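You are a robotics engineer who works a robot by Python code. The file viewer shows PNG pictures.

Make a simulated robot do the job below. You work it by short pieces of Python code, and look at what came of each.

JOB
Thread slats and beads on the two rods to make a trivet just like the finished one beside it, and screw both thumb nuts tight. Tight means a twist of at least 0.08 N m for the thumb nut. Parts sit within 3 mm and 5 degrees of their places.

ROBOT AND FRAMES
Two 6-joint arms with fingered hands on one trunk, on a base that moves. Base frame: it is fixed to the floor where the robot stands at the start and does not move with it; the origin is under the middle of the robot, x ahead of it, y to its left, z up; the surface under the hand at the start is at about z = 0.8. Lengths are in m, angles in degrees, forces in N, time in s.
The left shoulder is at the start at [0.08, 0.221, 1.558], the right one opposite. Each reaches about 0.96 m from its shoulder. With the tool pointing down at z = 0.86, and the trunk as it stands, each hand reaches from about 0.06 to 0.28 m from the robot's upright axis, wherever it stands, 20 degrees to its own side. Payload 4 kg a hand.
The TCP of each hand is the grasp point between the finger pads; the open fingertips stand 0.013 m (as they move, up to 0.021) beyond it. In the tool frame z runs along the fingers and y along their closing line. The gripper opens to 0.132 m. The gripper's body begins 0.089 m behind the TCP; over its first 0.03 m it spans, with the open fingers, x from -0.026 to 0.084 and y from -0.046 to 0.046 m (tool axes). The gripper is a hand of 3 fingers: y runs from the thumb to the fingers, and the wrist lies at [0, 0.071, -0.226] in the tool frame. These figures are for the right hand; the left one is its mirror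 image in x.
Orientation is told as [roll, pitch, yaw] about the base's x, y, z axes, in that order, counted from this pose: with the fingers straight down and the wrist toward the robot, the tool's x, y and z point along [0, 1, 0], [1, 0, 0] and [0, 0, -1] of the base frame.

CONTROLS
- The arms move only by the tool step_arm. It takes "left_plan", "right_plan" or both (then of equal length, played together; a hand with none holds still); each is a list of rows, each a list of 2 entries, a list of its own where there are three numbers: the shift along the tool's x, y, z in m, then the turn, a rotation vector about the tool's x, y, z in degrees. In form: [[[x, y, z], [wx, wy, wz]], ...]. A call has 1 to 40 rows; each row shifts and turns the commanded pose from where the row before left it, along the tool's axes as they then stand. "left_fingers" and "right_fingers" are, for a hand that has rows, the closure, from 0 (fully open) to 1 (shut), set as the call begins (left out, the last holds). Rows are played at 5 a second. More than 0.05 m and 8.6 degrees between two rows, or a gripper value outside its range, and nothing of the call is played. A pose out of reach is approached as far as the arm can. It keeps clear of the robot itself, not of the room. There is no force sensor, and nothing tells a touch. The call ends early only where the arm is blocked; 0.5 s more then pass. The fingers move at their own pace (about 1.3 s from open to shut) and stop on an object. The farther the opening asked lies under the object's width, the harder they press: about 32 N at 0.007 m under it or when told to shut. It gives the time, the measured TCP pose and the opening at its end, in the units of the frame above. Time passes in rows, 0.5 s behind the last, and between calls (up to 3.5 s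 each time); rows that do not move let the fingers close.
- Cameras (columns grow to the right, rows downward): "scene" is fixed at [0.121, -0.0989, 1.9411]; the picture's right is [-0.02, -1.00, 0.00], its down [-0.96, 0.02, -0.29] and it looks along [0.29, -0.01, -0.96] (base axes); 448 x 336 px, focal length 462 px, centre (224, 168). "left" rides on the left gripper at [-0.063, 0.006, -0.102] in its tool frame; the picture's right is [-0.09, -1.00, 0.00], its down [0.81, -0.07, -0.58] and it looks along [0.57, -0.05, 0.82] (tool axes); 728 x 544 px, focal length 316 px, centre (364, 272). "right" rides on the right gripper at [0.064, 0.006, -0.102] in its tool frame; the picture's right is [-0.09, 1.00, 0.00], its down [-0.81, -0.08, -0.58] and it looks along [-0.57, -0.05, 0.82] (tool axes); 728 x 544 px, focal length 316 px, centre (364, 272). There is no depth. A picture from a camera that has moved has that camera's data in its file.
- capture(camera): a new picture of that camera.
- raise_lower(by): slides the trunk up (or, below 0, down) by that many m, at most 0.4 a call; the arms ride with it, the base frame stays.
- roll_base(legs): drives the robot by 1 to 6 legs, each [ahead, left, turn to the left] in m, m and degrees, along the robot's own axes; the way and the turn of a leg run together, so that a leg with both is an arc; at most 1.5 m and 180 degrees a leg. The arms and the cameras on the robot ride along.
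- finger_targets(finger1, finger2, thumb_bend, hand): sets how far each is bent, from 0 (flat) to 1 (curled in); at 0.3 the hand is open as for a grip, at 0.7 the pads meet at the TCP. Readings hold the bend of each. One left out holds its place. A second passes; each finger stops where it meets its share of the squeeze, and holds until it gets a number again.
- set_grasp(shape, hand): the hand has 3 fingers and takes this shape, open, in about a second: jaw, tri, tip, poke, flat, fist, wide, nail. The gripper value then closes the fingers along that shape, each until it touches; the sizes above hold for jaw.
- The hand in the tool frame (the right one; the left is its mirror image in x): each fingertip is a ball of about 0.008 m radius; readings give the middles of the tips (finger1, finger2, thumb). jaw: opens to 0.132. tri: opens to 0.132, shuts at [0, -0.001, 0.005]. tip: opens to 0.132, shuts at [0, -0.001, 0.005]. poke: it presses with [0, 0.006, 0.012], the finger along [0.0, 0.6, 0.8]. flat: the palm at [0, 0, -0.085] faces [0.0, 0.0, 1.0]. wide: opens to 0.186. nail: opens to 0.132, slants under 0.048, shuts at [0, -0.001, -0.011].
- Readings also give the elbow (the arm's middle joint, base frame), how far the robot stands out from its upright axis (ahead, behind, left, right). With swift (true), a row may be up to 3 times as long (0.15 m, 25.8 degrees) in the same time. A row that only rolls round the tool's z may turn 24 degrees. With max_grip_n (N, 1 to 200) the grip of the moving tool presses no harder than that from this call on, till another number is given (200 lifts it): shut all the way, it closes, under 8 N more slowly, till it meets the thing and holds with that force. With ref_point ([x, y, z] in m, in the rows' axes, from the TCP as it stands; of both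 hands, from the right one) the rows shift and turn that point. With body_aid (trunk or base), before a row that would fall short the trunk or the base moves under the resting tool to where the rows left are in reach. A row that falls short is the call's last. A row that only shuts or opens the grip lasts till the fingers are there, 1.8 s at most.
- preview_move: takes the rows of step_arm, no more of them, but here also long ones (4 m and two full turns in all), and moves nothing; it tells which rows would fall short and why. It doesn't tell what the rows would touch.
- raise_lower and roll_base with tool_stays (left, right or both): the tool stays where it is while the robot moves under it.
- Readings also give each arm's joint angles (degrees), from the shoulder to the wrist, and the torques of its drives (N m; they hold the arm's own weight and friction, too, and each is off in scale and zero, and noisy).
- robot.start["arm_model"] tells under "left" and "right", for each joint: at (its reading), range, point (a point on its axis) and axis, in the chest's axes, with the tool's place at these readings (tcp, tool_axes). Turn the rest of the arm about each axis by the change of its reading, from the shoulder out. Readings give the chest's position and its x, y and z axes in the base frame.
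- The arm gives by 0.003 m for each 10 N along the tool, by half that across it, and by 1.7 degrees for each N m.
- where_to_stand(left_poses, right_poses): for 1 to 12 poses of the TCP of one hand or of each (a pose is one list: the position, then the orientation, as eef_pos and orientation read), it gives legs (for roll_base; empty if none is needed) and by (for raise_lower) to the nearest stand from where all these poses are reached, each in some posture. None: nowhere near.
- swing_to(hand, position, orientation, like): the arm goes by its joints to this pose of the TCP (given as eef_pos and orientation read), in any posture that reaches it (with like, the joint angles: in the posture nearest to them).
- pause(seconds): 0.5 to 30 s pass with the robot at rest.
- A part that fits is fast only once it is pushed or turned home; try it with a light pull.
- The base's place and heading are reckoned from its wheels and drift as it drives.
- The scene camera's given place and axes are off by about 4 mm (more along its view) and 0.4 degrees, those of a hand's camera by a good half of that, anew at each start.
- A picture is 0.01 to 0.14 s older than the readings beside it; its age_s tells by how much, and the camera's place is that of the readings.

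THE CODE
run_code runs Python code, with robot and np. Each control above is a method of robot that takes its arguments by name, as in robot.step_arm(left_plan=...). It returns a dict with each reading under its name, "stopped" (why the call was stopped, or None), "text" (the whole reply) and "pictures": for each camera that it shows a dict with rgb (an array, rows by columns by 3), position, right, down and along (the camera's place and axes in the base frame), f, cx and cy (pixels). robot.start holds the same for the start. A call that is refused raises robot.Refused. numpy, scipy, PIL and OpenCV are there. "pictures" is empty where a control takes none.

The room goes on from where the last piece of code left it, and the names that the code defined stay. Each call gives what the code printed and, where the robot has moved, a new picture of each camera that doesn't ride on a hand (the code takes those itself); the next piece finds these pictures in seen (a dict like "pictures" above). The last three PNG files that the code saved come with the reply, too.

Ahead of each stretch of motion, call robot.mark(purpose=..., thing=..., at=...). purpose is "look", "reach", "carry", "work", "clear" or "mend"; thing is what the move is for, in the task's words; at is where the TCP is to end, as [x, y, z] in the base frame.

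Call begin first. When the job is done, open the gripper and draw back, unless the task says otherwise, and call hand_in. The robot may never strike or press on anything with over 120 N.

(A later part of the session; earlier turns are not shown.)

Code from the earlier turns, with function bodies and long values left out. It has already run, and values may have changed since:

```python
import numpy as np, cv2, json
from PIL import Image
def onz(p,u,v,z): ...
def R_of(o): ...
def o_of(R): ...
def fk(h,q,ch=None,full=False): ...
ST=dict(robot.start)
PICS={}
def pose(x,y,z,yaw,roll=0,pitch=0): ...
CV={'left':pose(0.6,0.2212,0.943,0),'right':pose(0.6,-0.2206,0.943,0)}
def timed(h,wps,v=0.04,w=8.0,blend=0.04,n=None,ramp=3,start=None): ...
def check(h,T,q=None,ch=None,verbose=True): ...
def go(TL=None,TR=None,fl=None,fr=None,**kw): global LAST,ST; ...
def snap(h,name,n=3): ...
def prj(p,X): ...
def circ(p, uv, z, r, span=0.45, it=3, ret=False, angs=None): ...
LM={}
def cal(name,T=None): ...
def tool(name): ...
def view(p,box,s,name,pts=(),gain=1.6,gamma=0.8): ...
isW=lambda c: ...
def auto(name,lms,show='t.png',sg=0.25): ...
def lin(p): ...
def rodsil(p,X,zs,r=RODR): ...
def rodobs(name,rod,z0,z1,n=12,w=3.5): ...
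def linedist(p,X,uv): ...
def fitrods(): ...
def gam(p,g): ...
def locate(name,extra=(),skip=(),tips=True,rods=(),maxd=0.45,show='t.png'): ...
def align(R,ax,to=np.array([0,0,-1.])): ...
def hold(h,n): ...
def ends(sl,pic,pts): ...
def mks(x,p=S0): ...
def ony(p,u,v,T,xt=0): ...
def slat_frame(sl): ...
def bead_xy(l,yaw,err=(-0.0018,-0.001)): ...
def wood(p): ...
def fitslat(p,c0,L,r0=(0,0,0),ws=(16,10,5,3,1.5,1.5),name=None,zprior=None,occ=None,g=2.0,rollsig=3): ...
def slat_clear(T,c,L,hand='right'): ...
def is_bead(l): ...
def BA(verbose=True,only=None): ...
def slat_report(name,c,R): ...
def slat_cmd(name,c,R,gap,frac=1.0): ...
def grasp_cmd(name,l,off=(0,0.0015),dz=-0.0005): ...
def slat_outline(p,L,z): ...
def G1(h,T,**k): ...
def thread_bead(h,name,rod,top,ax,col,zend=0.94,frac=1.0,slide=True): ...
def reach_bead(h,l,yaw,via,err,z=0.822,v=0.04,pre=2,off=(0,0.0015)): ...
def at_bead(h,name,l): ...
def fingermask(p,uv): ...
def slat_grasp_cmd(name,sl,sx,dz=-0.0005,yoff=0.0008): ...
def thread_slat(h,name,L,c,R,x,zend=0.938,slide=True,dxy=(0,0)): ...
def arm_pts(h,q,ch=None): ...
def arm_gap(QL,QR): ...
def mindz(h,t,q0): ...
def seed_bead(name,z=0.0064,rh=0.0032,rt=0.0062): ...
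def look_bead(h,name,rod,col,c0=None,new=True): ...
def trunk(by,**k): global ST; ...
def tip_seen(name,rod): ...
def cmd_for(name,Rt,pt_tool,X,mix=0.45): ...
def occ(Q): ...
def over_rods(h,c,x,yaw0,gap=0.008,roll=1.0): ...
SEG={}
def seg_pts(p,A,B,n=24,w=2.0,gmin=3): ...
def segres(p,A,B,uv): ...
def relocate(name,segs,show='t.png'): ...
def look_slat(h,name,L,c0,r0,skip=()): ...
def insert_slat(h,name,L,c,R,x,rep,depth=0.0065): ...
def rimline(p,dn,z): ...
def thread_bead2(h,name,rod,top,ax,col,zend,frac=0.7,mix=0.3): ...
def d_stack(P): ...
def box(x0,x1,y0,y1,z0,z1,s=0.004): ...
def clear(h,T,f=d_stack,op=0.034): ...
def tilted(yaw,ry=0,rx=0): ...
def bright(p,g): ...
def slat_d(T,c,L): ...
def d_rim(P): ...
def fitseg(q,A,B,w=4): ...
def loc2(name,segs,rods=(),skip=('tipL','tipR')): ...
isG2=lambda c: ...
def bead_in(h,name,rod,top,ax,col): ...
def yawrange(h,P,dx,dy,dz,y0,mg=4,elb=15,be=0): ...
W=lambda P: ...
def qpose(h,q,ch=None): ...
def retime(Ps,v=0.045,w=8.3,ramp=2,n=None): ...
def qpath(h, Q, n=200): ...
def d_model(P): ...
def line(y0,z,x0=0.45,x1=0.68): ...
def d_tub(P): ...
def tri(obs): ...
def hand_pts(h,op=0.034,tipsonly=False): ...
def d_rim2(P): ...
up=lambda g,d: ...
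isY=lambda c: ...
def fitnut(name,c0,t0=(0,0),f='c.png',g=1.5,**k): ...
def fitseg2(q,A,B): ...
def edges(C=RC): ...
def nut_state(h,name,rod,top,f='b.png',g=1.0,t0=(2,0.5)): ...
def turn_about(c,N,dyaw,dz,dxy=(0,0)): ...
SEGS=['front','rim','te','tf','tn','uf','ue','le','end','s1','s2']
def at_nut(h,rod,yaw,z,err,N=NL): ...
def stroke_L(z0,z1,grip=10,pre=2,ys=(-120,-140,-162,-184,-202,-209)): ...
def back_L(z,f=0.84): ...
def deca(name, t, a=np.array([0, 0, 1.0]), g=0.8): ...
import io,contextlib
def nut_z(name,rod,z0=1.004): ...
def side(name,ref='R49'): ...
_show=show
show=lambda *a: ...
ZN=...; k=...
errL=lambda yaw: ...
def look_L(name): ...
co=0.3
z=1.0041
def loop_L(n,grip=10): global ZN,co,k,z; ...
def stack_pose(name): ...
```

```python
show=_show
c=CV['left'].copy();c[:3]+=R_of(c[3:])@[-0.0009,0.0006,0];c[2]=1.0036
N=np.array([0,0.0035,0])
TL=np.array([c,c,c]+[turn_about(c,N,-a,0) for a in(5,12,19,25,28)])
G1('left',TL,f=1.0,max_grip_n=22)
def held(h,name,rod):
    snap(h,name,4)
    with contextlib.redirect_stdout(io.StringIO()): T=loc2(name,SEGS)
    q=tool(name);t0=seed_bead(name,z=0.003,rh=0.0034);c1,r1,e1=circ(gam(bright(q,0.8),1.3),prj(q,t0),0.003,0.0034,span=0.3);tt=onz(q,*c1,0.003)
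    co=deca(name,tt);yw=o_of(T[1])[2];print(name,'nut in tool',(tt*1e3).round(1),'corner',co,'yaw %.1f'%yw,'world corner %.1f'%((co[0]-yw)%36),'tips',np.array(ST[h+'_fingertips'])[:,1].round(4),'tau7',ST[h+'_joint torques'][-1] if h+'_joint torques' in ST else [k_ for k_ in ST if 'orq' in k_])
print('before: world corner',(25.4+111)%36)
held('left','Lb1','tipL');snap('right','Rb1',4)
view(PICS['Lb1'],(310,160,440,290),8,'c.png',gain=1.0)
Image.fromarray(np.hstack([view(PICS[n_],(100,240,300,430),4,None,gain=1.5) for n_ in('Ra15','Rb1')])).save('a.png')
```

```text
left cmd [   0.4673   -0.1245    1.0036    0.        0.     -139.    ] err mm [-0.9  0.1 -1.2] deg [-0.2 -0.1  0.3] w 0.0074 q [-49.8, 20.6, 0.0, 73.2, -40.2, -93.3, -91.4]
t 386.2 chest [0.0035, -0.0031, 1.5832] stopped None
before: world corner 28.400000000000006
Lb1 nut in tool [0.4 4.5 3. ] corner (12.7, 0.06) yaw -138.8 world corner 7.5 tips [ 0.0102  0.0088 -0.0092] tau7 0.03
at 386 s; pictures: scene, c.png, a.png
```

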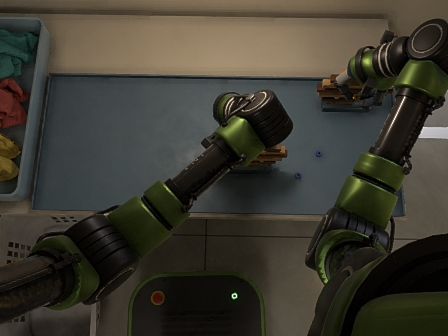

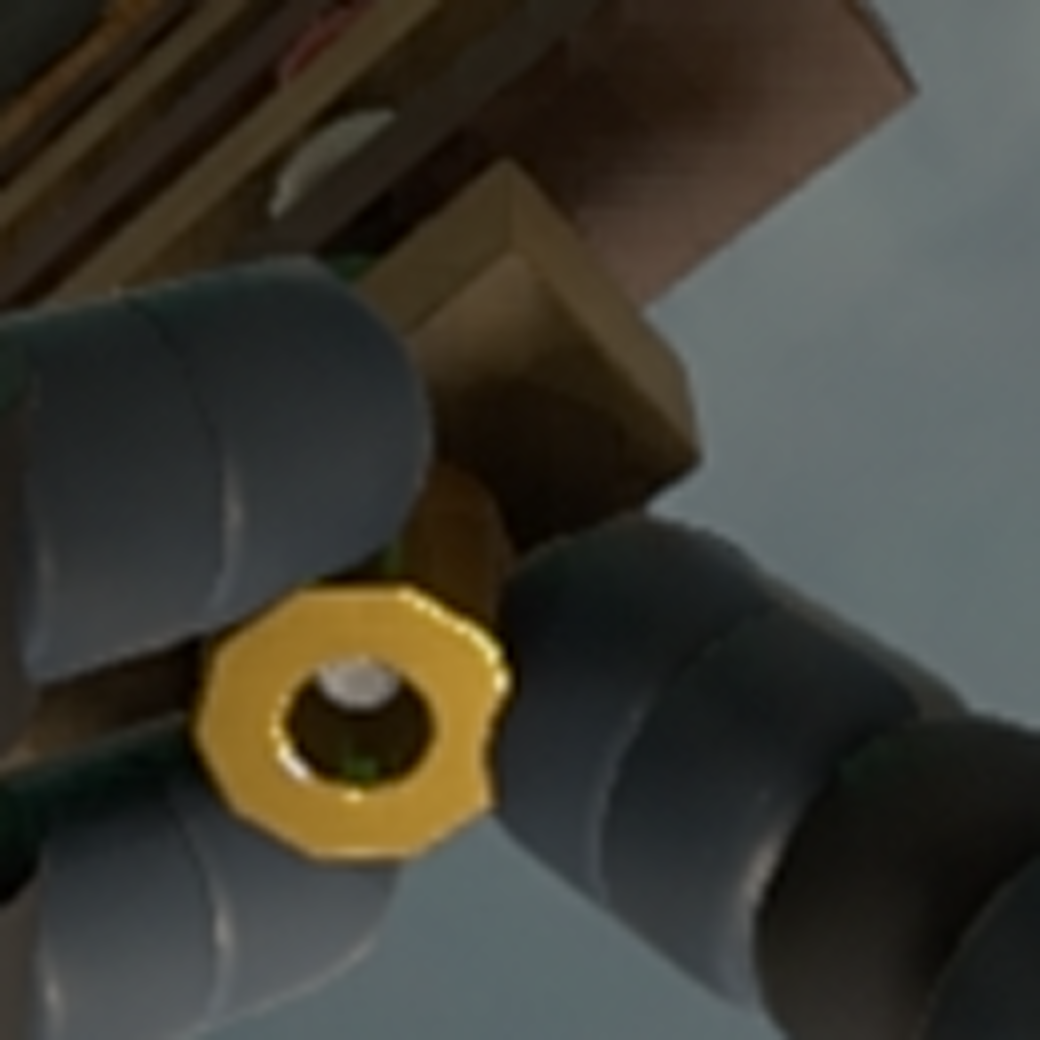

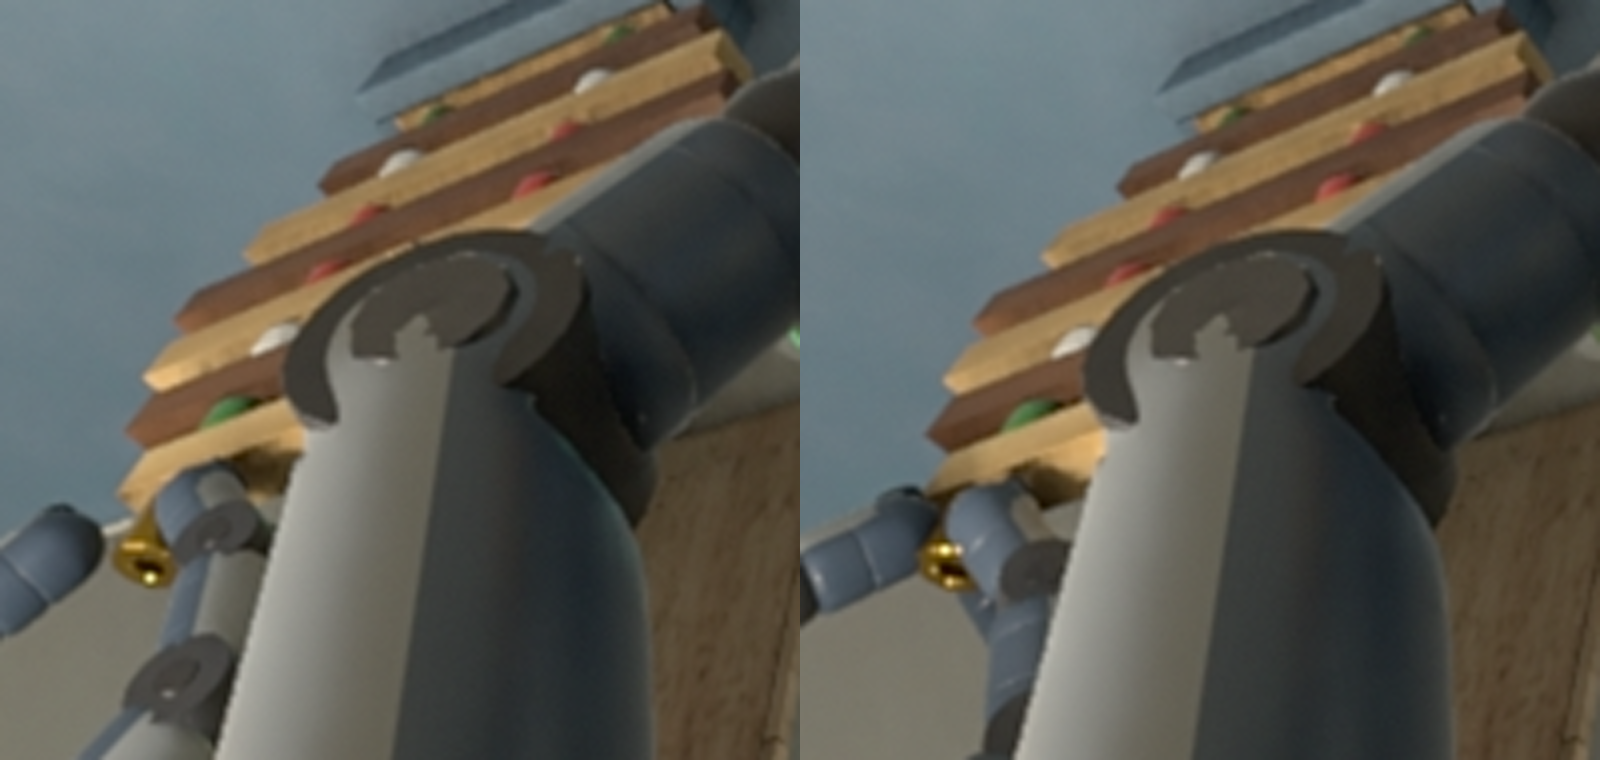

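```python
c=CV['left'].copy()
TL=np.array([turn_about(c,N,-a,0) for a in(5,12,19,25,28)]);G1('left',TL)
held('left','Lb2','tipL');snap('right','Rb2',4)
view(PICS['Lb2'],(310,160,440,290),8,'c.png',gain=1.0)
Image.fromarray(np.hstack([view(PICS[n_],(100,240,300,430),4,None,gain=1.5) for n_ in('Ra15','Rb2')])).save('a.png')
print(ST['left_joint torques'],ST['left_bend'])
```

```text
left cmd [   0.4681   -0.126     1.0036    0.        0.     -167.    ] err mm [-0.2  0.7  1.2] deg [ 0.1 -0.2  0.4] w 0.0071 q [-48.9, 15.2, 0.0, 81.1, -35.8, -77.6, -115.8]
t 387.7 chest [0.0035, -0.0029, 1.5832] stopped None
Lb2 nut in tool [-1.6  5.4  3. ] corner (11.9, 0.017) yaw -166.8 world corner 34.7 tips [ 0.0138  0.0041 -0.0077] tau7 0.09
[0.84, 16.16, 0.87, 6.55, -0.89, 0.62, 0.09] [0.66, 0.72, 0.68]
at 388 s; pictures: scene, c.png, a.png
```

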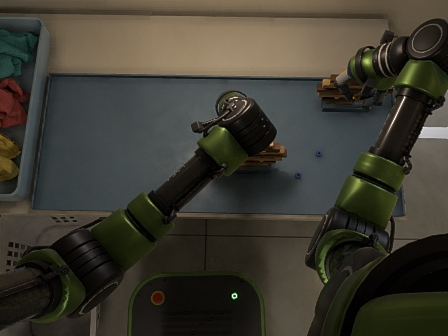

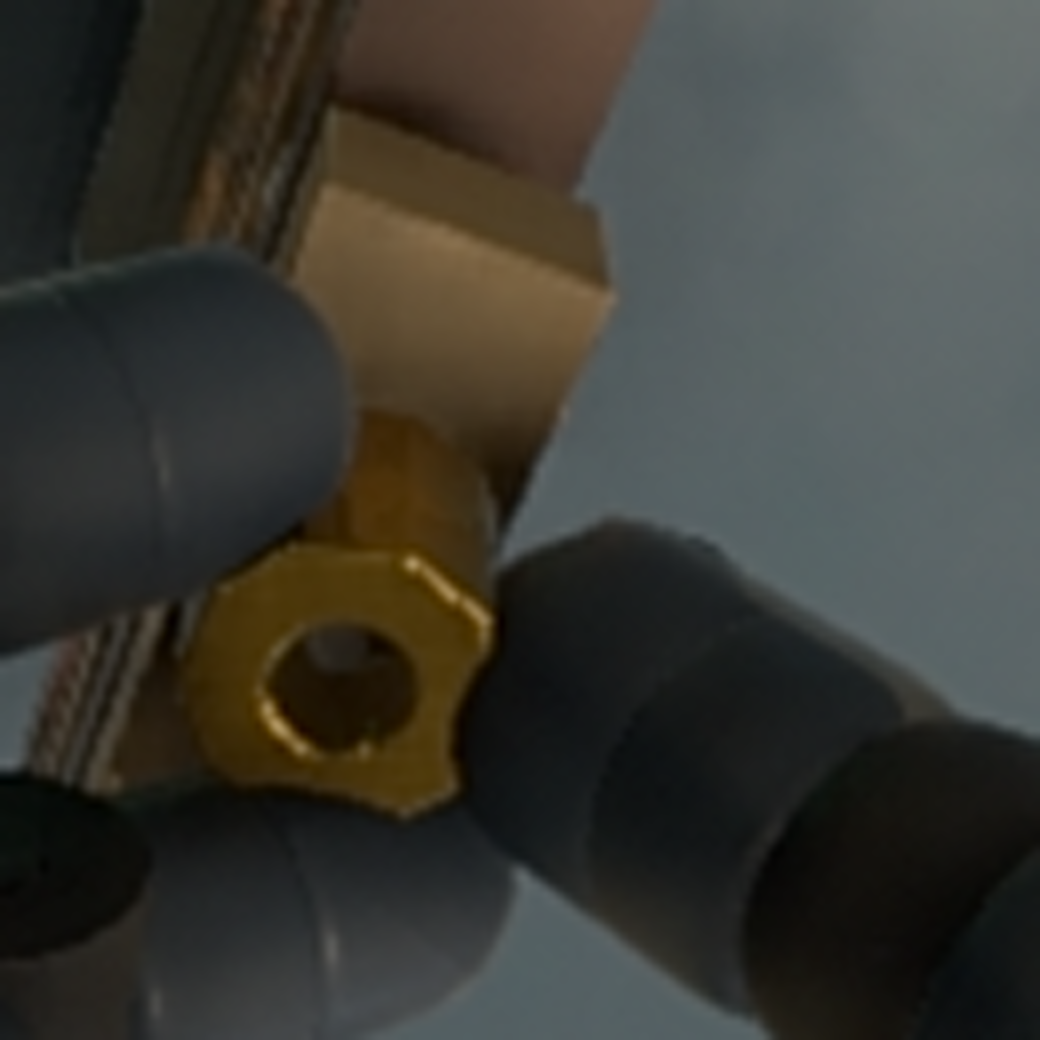

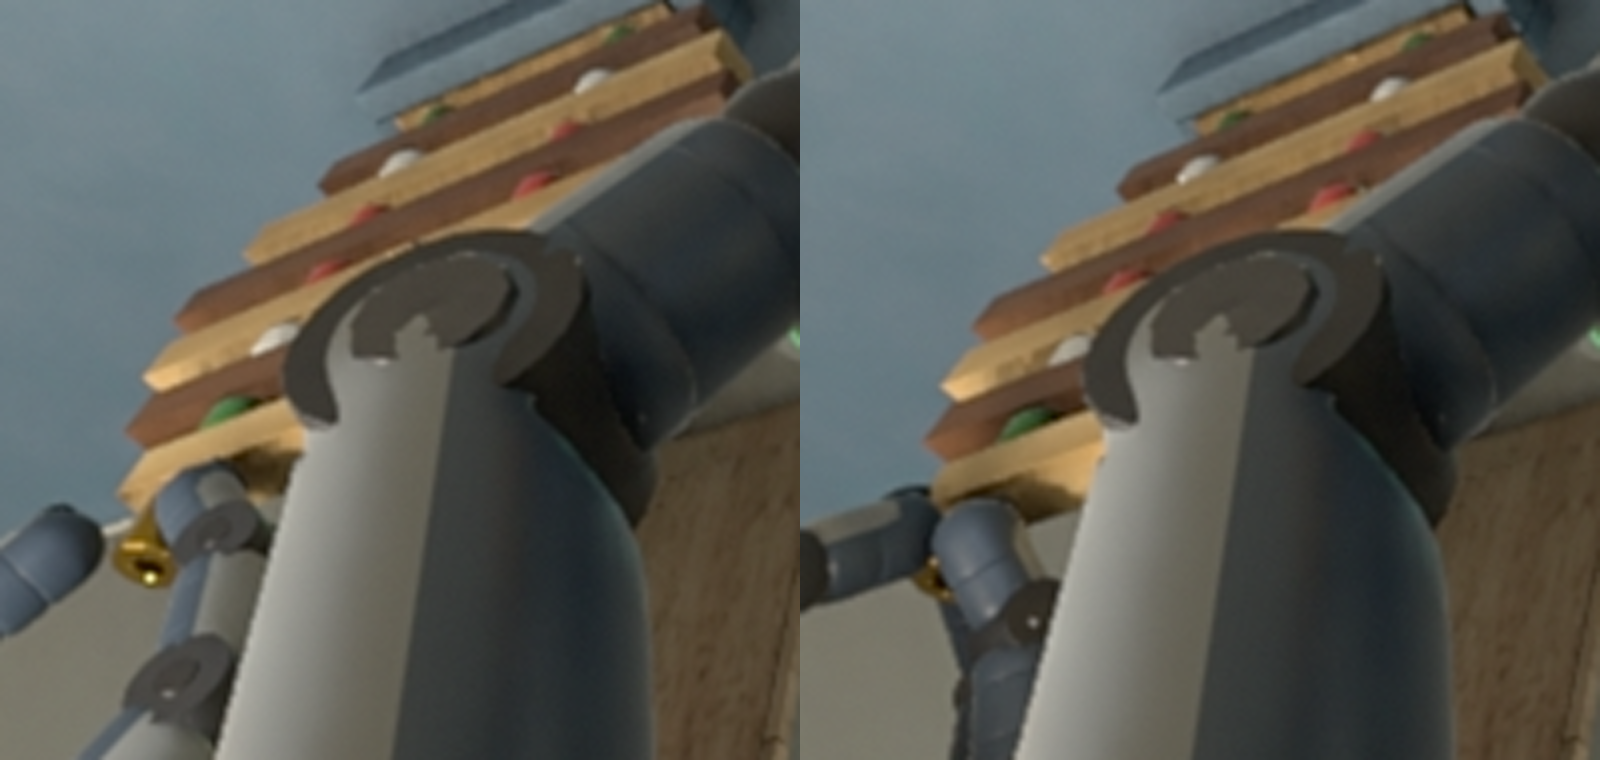

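```python
def tau(h,n=6):
    return np.array([robot.capture(camera=h)[h+'_joint torques'] for i in range(n)])
try:
    t0=tau('left');print(t0[:,4:].T)
except Exception as e: print('no torques with capture',e);t0=np.array([ST['left_joint torques']])
o0=np.array(ST['left_orientation'])
G1('left',hold('left',2),f=0.8)
try: t1=tau('left');print(t1[:,4:].T)
except Exception as e: t1=np.array([ST['left_joint torques']])
dt=t0.mean(0)-t1.mean(0);print('delta',dt.round(3))
P_,R_,pts_,ax_=fk('left',np.array(ST['left_joint angles']),np.array(ST['chest position']),True)
Xn=LM['tipL']+[0,0,0.002];J=np.c_[np.cross(ax_,Xn-pts_),ax_];print(J.round(3))
held('left','Lb3','tipL');snap('right','Rb3',4)
view(PICS['Lb3'],(310,160,440,290),8,'c.png',gain=1.0)
Image.fromarray(np.hstack([view(PICS[n_],(100,240,300,430),4,None,gain=1.5) for n_ in('Ra15','Rb3')])).save('a.png')
```

```text
no torques with capture 'left_joint torques'
left cmd [   0.4681   -0.126     1.0036    0.        0.     -167.    ] err mm [0.  0.5 1. ] deg [-0.1 -0.2  0.2] w 0.0272 q [-48.9, 15.1, 0.0, 81.2, -35.7, -77.2, -115.8]
t 389.9 chest [0.0031, -0.0026, 1.5832] stopped None
delta [-0.01  0.78 -0.98  1.55 -0.17  0.17 -0.06]
[[ 0.346  0.386 -0.     0.     0.     1.   ]
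 [ 0.385 -0.441  0.514 -0.754 -0.657  0.   ]
 [ 0.153 -0.176  0.38  -0.754 -0.657  0.   ]
 [-0.173 -0.16  -0.063 -0.653  0.749 -0.11 ]
 [ 0.144 -0.174  0.033 -0.57  -0.582 -0.58 ]
 [ 0.022 -0.093  0.001 -0.631 -0.143  0.763]]
Lb3 nut in tool [0.3 3.7 3. ] corner (19.9, 0.038) yaw -166.9 world corner 6.8 tips [ 0.0203  0.0212 -0.0213] tau7 0.15
at 390 s; pictures: scene, c.png, a.png
```

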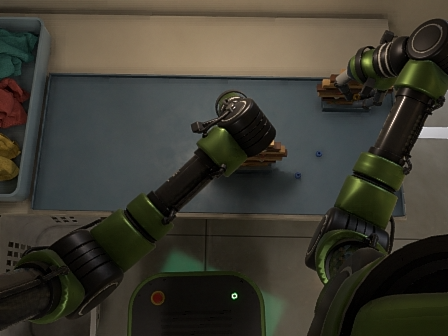

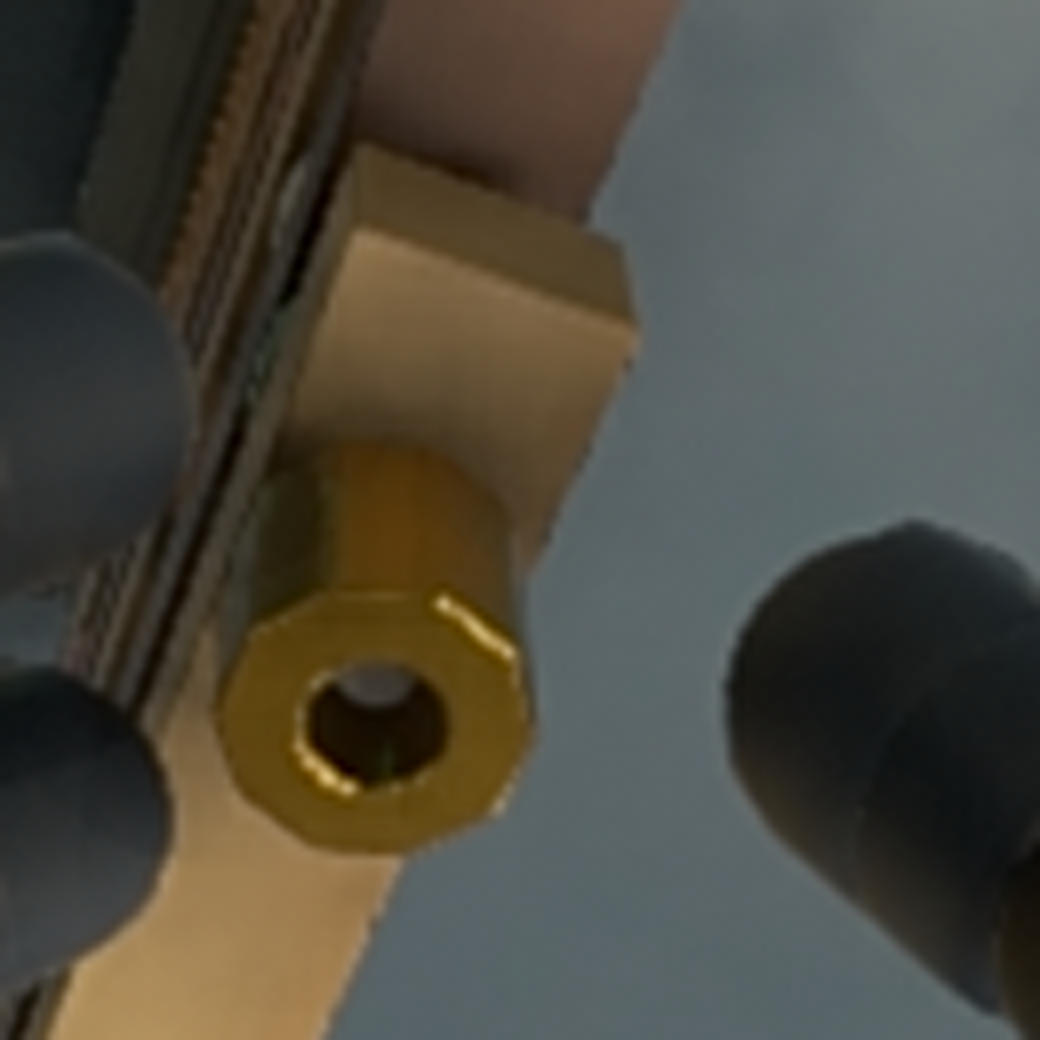

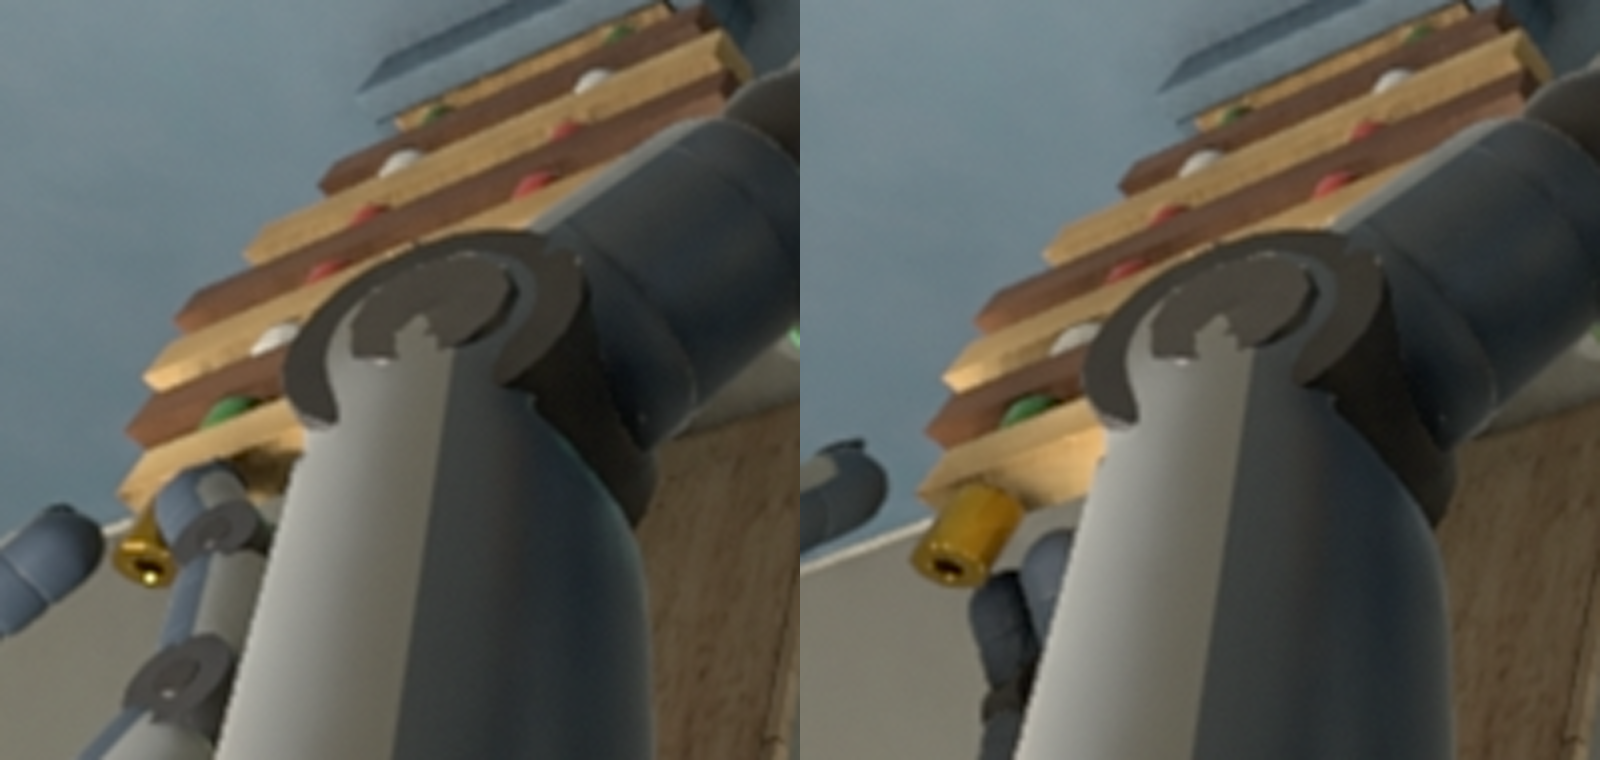

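```python
c=CV['left'].copy();c[2]-=0.0004
TL=np.array([c,c,c]+[turn_about(c,N,-a,0) for a in(5,12,19,26,31,34)]);check('left',TL)
G1('left',TL,f=1.0,max_grip_n=200)
held('left','Lb4','tipL');snap('right','Rb4',4);t0=np.array(ST['left_joint torques']);print(t0)
view(PICS['Lb4'],(310,160,440,290),8,'c.png',gain=1.0)
Image.fromarray(np.hstack([view(PICS[n_],(100,240,300,430),4,None,gain=1.5) for n_ in('Rb3','Rb4')])).save('a.png')
```

```text
left 9 rows; min margin 19.2 at 8 [ -45.   12.    0.   86.  -17.  -61. -153.] end [ -45.   12.    0.   86.  -17.  -61. -153.]
left cmd [   0.4679   -0.1281    1.0032    0.        0.     -201.    ] err mm [ 4.1 -2.8  0.6] deg [-0.1 -0.5 -0.1] w 0.0001 q [-45.4, 11.1, 0.0, 86.7, -17.9, -61.0, -152.1]
t 393.3 chest [0.0055, -0.0034, 1.584] stopped None
Lb4 nut in tool [-5.2  4.3  3. ] corner (19.1, 0.01) yaw 158.9 world corner 4.2 tips [-0.0097 -0.0033 -0.0001] tau7 -0.06
[ 0.42 11.58  1.48  4.77 -0.09 -0.31 -0.06]
at 393 s; pictures: scene, c.png, a.png
```

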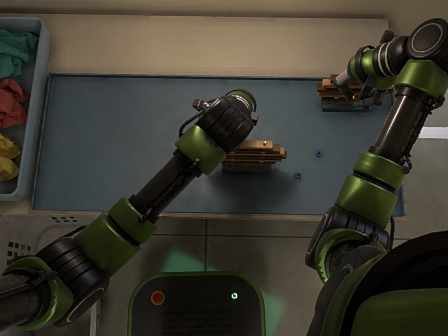

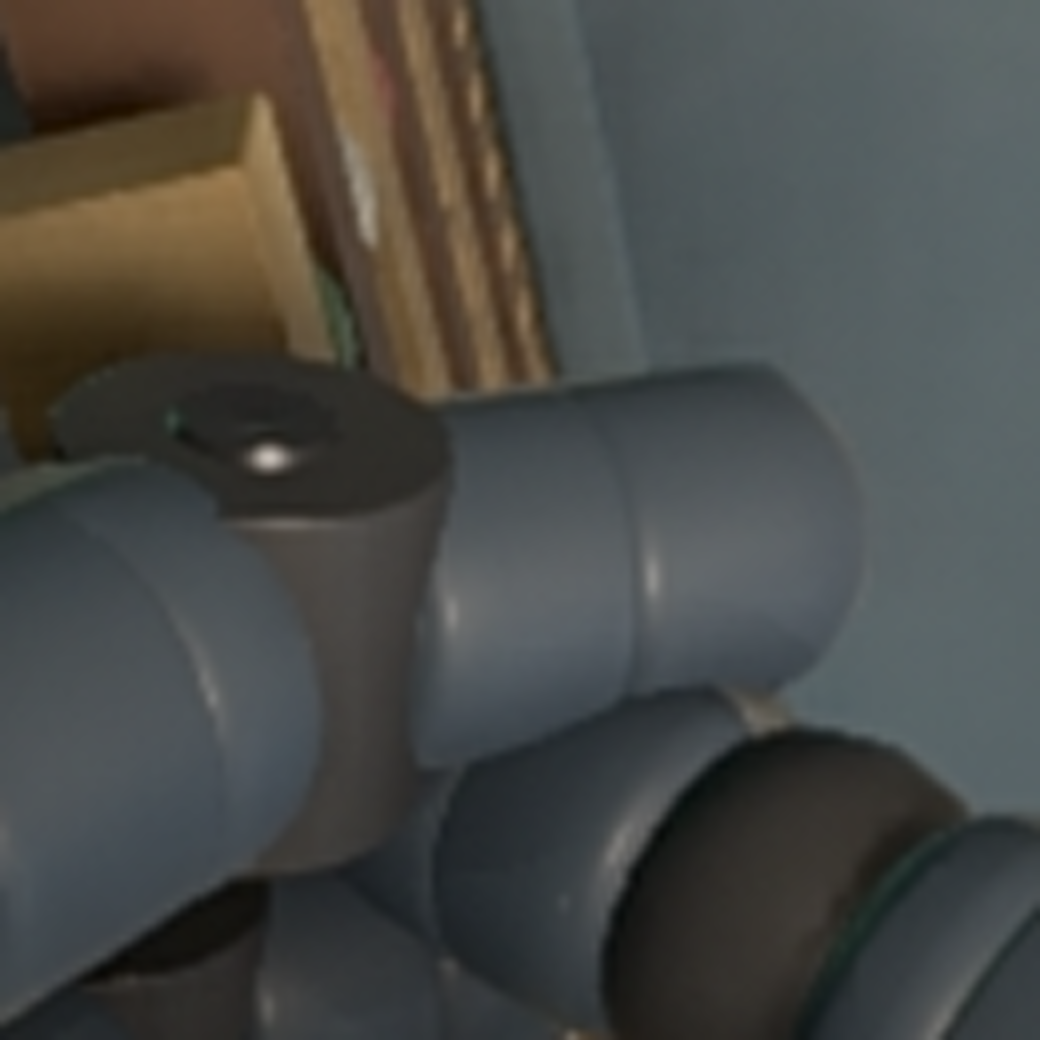

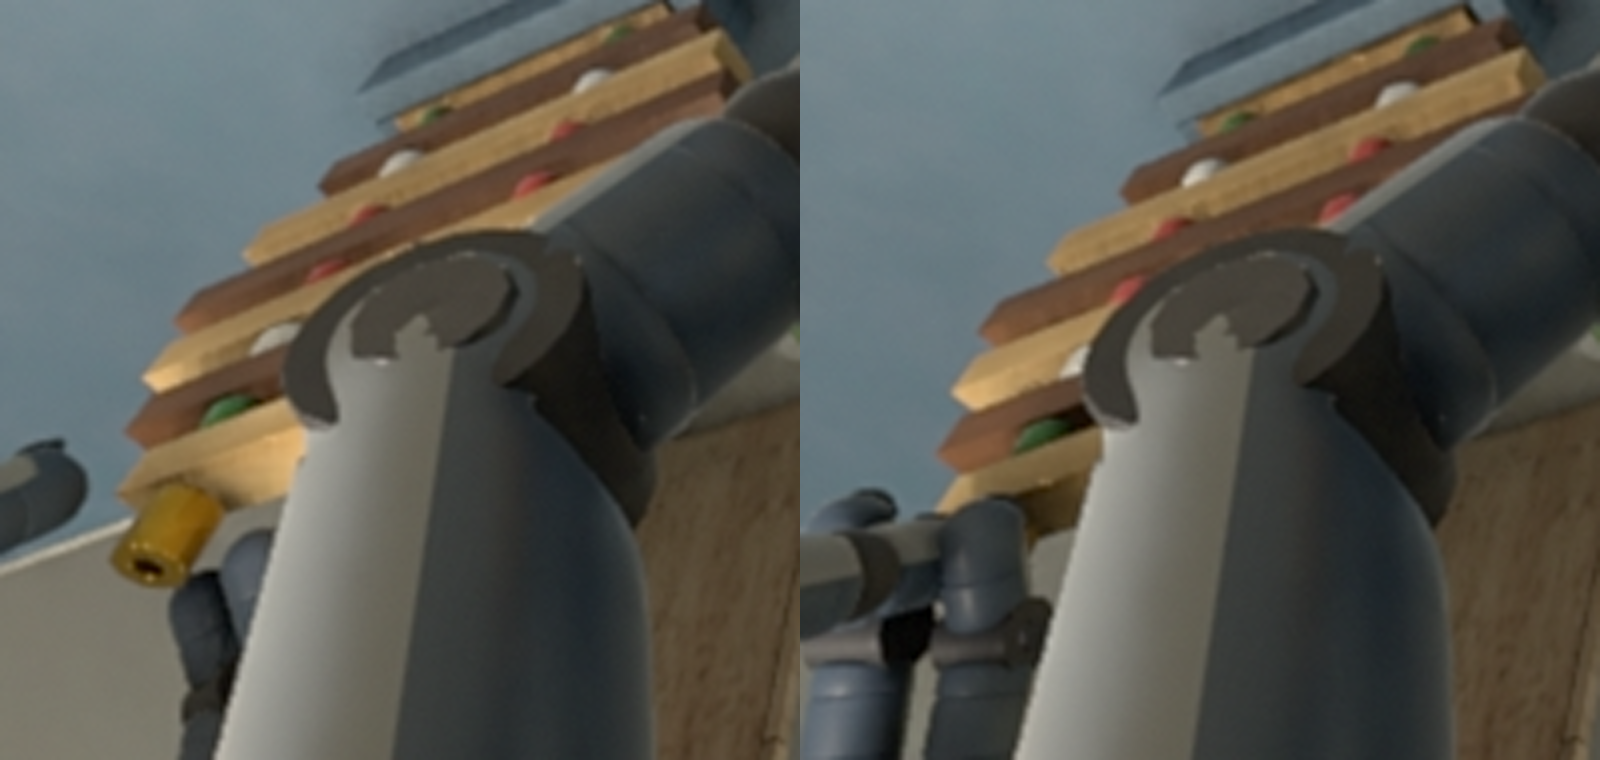

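```python
robot.mark(purpose='mend',thing='thumb nut',at=[0.489,-0.136,1.004])
c=CV['left'].copy();w=c.copy();w[:3]+=R_of(c[3:])@[0,-0.023,0]
TL=timed('left',[w],v=0.004,ramp=1.5);check('left',TL);G1('left',TL)
print(ST['left_fingertips'],ST['left_joint torques'])
p=snap('left','Lb5',4);view(p,(0,0,728,544),2,'c.png',gain=1.3);snap('right','Rb5',4)
Image.fromarray(np.hstack([view(PICS[n_],(100,240,300,430),4,None,gain=1.5) for n_ in('Rb3','Rb5')])).save('a.png')
```

```text
left 7 rows; min margin 18.5 at 6 [ -44.   15.    0.   81.  -17.  -59. -154.] end [ -44.   15.    0.   81.  -17.  -59. -154.]
left cmd [   0.4894   -0.1363    1.0032    0.        0.     -201.    ] err mm [-0.3 -0.5 -0.2] deg [-0.1 -0.2 -0.1] w 0.0001 q [-44.2, 14.2, 0.0, 82.3, -17.3, -59.6, -152.9]
t 395.2 chest [0.0034, -0.0027, 1.5823] stopped None
[[-0.0121, -0.0115, -0.0021], [0.012, -0.0048, 0.0007], [-0.0003, 0.0043, -0.0025]] [0.85, 15.44, 0.86, 5.1, -0.33, 0.77, 0.15]
at 395 s; pictures: scene, c.png, a.png
```

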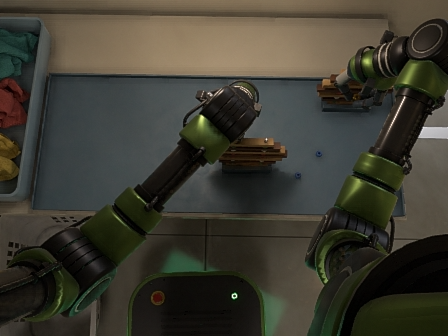

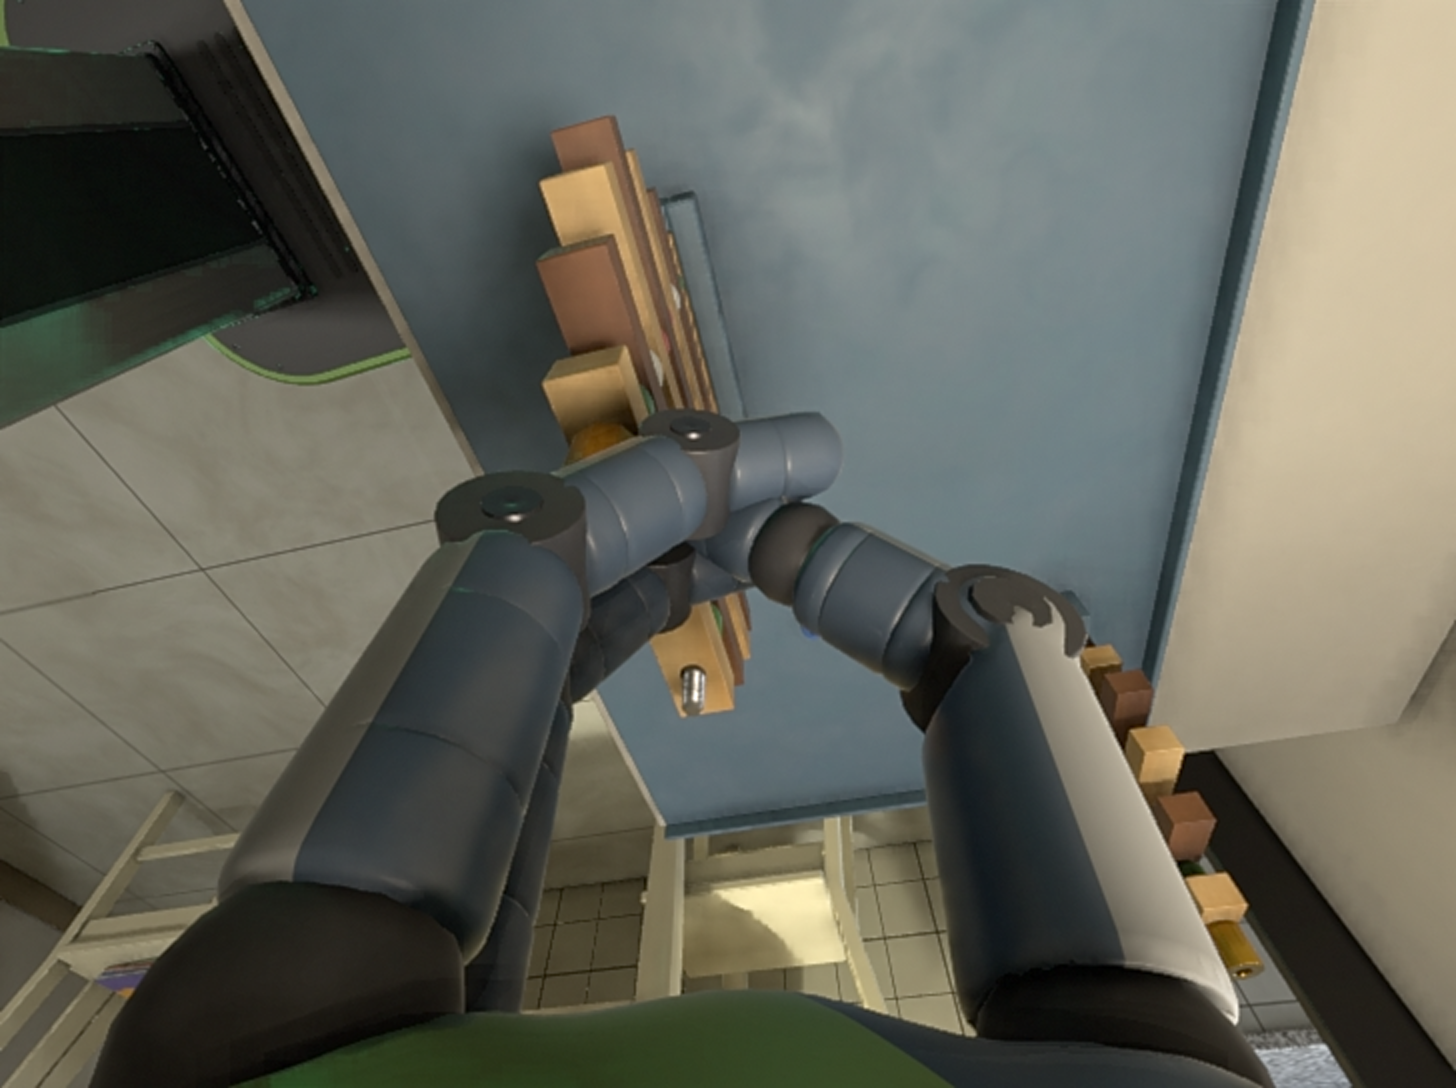

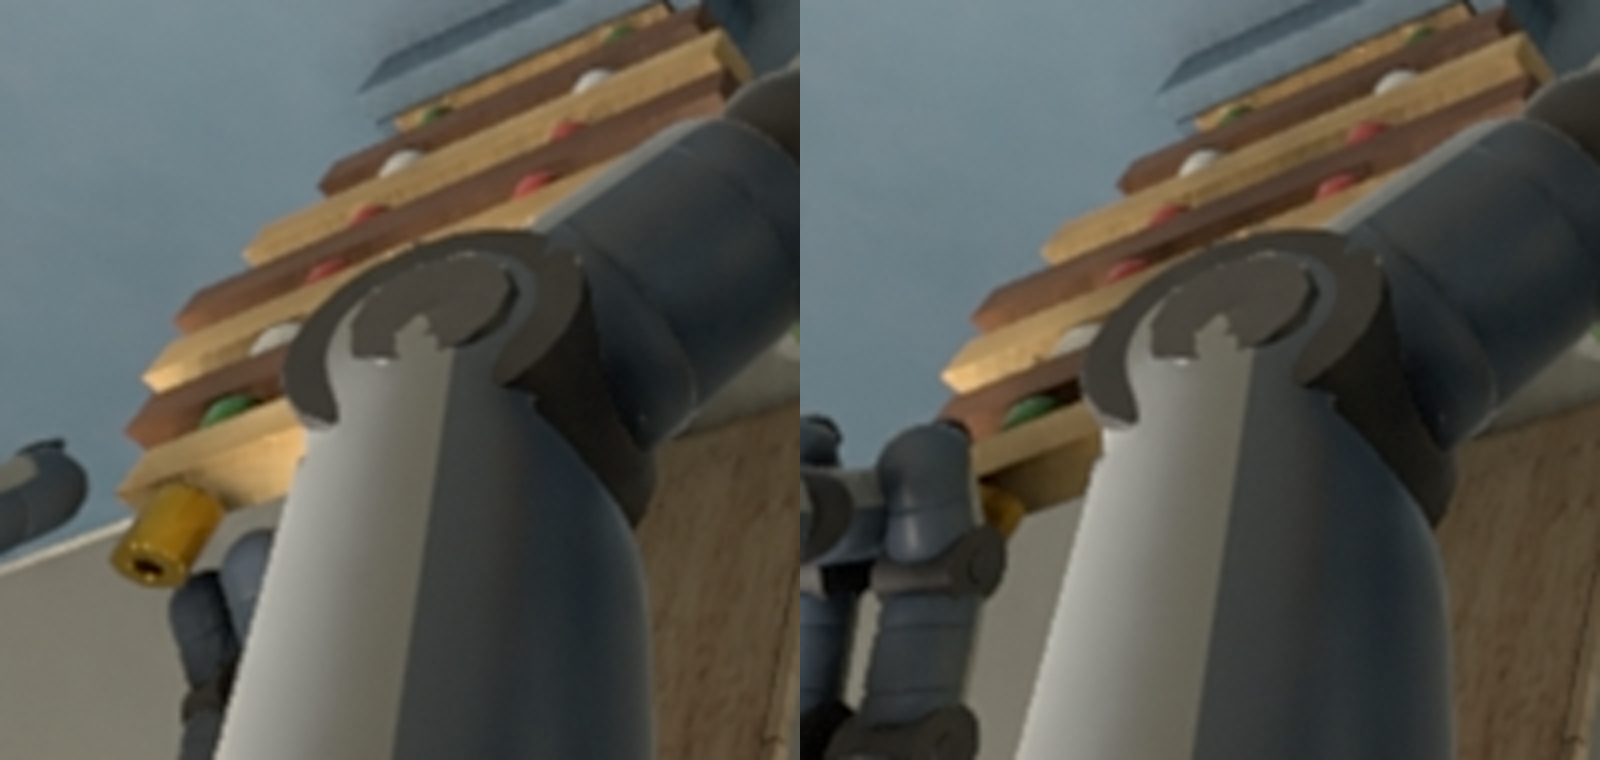

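```python
c=CV['left'].copy();w=c.copy();w[2]=1.04
robot.mark(purpose='clear',thing='thumb nut',at=[0.48,0.04,1.05])
G1('left',timed('left',[w],v=0.016,ramp=1.5))
TL=timed('left',[pose(0.487,-0.10,1.055,-197),pose(0.475,0.045,1.05,-180)],v=0.035,blend=0.03)
oR=tilted(-84,-1.5,-1.5);Rt=R_of(oR);X=LM['tipR']+[0,0,0.016]+Rt@[0,0.006,0]-Rt@[0.0025,0.0013,0.018];X[:2]-=[-0.002,-0.002];X[2]-=0.001;w=np.r_[X,oR];print(w)
TR=np.r_[hold('right',3),timed('right',[np.r_[X[0]+0.008,X[1]-0.04,1.048,tilted(-94,-1.5,-1.5)],w],v=0.03,blend=0.03)]
QL=check('left',TL);QR=check('right',TR);print(arm_gap(QL,QR),clear('right',TR,op=0.005))
S=[np.r_[X[:2],1.005,tilted(y)] for y in range(-78,-168,-8)];QS=check('right',S,QR[-1]);print(arm_gap(QL[-1:],QS),QS[:,5:].round(0).T)
```

```text
left cmd [   0.4894   -0.1363    1.04      0.        0.     -201.    ] err mm [-1.1 -1.  -0.7] deg [-0.1 -0.3 -0.1] w 0.0001 q [-44.3, 14.6, 0.0, 87.9, -16.5, -65.4, -154.8]
t 396.6 chest [0.0034, -0.0027, 1.5823] stopped None
[  0.4608  -0.1997   1.029   -1.5003  -1.4998 -83.9804]
left 8 rows; min margin 16.5 at 0 [ -43.   14.    0.   89.  -16.  -66. -155.] end [ -28.   -1.    0.  109.  -18.  -72. -152.]
right 12 rows; min margin 5.5 at 11 [   6.    3.    0.  101.   40. -109.   91.] end [   6.    3.    0.  101.   40. -109.   91.]
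[0.251 0.269 0.297 0.322 0.34  0.345 0.335 0.317 0.288 0.265 0.25  0.243] [169.2 169.2 169.2 161.6 145.8 122.3  96.   72.4  51.4  32.7  23.8  20.6]
right 12 rows; min margin 5.6 at 0 [   6.    3.    0.   97.   40. -109.   82.] end [ -1. -10.   0. 111.   9. -61. 166.]
[0.246 0.246 0.246 0.246 0.246 0.246 0.246 0.246 0.246 0.246 0.246 0.246] [[-109. -105. -100.  -95.  -90.  -85.  -80.  -75.  -70.  -67.  -64.  -61.]
 [  82.   88.   94.  100.  107.  113.  120.  128.  136.  145.  155.  166.]]
at 397 s; pictures: scene
```

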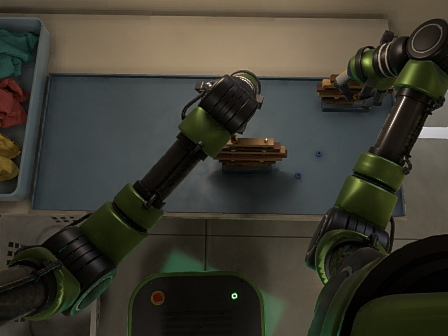

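```python
robot.mark(purpose='carry',thing='thumb nut',at=[0.461,-0.2,1.01])
go(TL,TR,fl=0.6)
p=snap('right','R51',6);view(p,(0,0,728,544),2,'a.png',gain=1.3)
p=snap('left','L58',6);view(p,(0,0,728,544),2,'b.png',gain=1.3)
```

```text
left cmd [   0.475    0.045    1.05     0.       0.    -180.   ] err mm [-2.2 -0.4 -1. ] deg [-0.1 -0.1 -0. ] w 0.0524 q [-28.6, -1.6, 0.0, 109.6, -18.8, -72.2, -151.4]
right cmd [  0.4608  -0.1997   1.029   -1.5003  -1.4998 -83.9804] err mm [-1.3 -1.8  1.8] deg [-0.  -0.  -0.2] w 0.0056 q [6.5, 2.0, 0.0, 102.7, 40.0, -110.1, 90.6]
t 400.0 chest [0.0022, -0.0013, 1.5823] stopped None
at 400 s; pictures: scene, a.png, b.png
```

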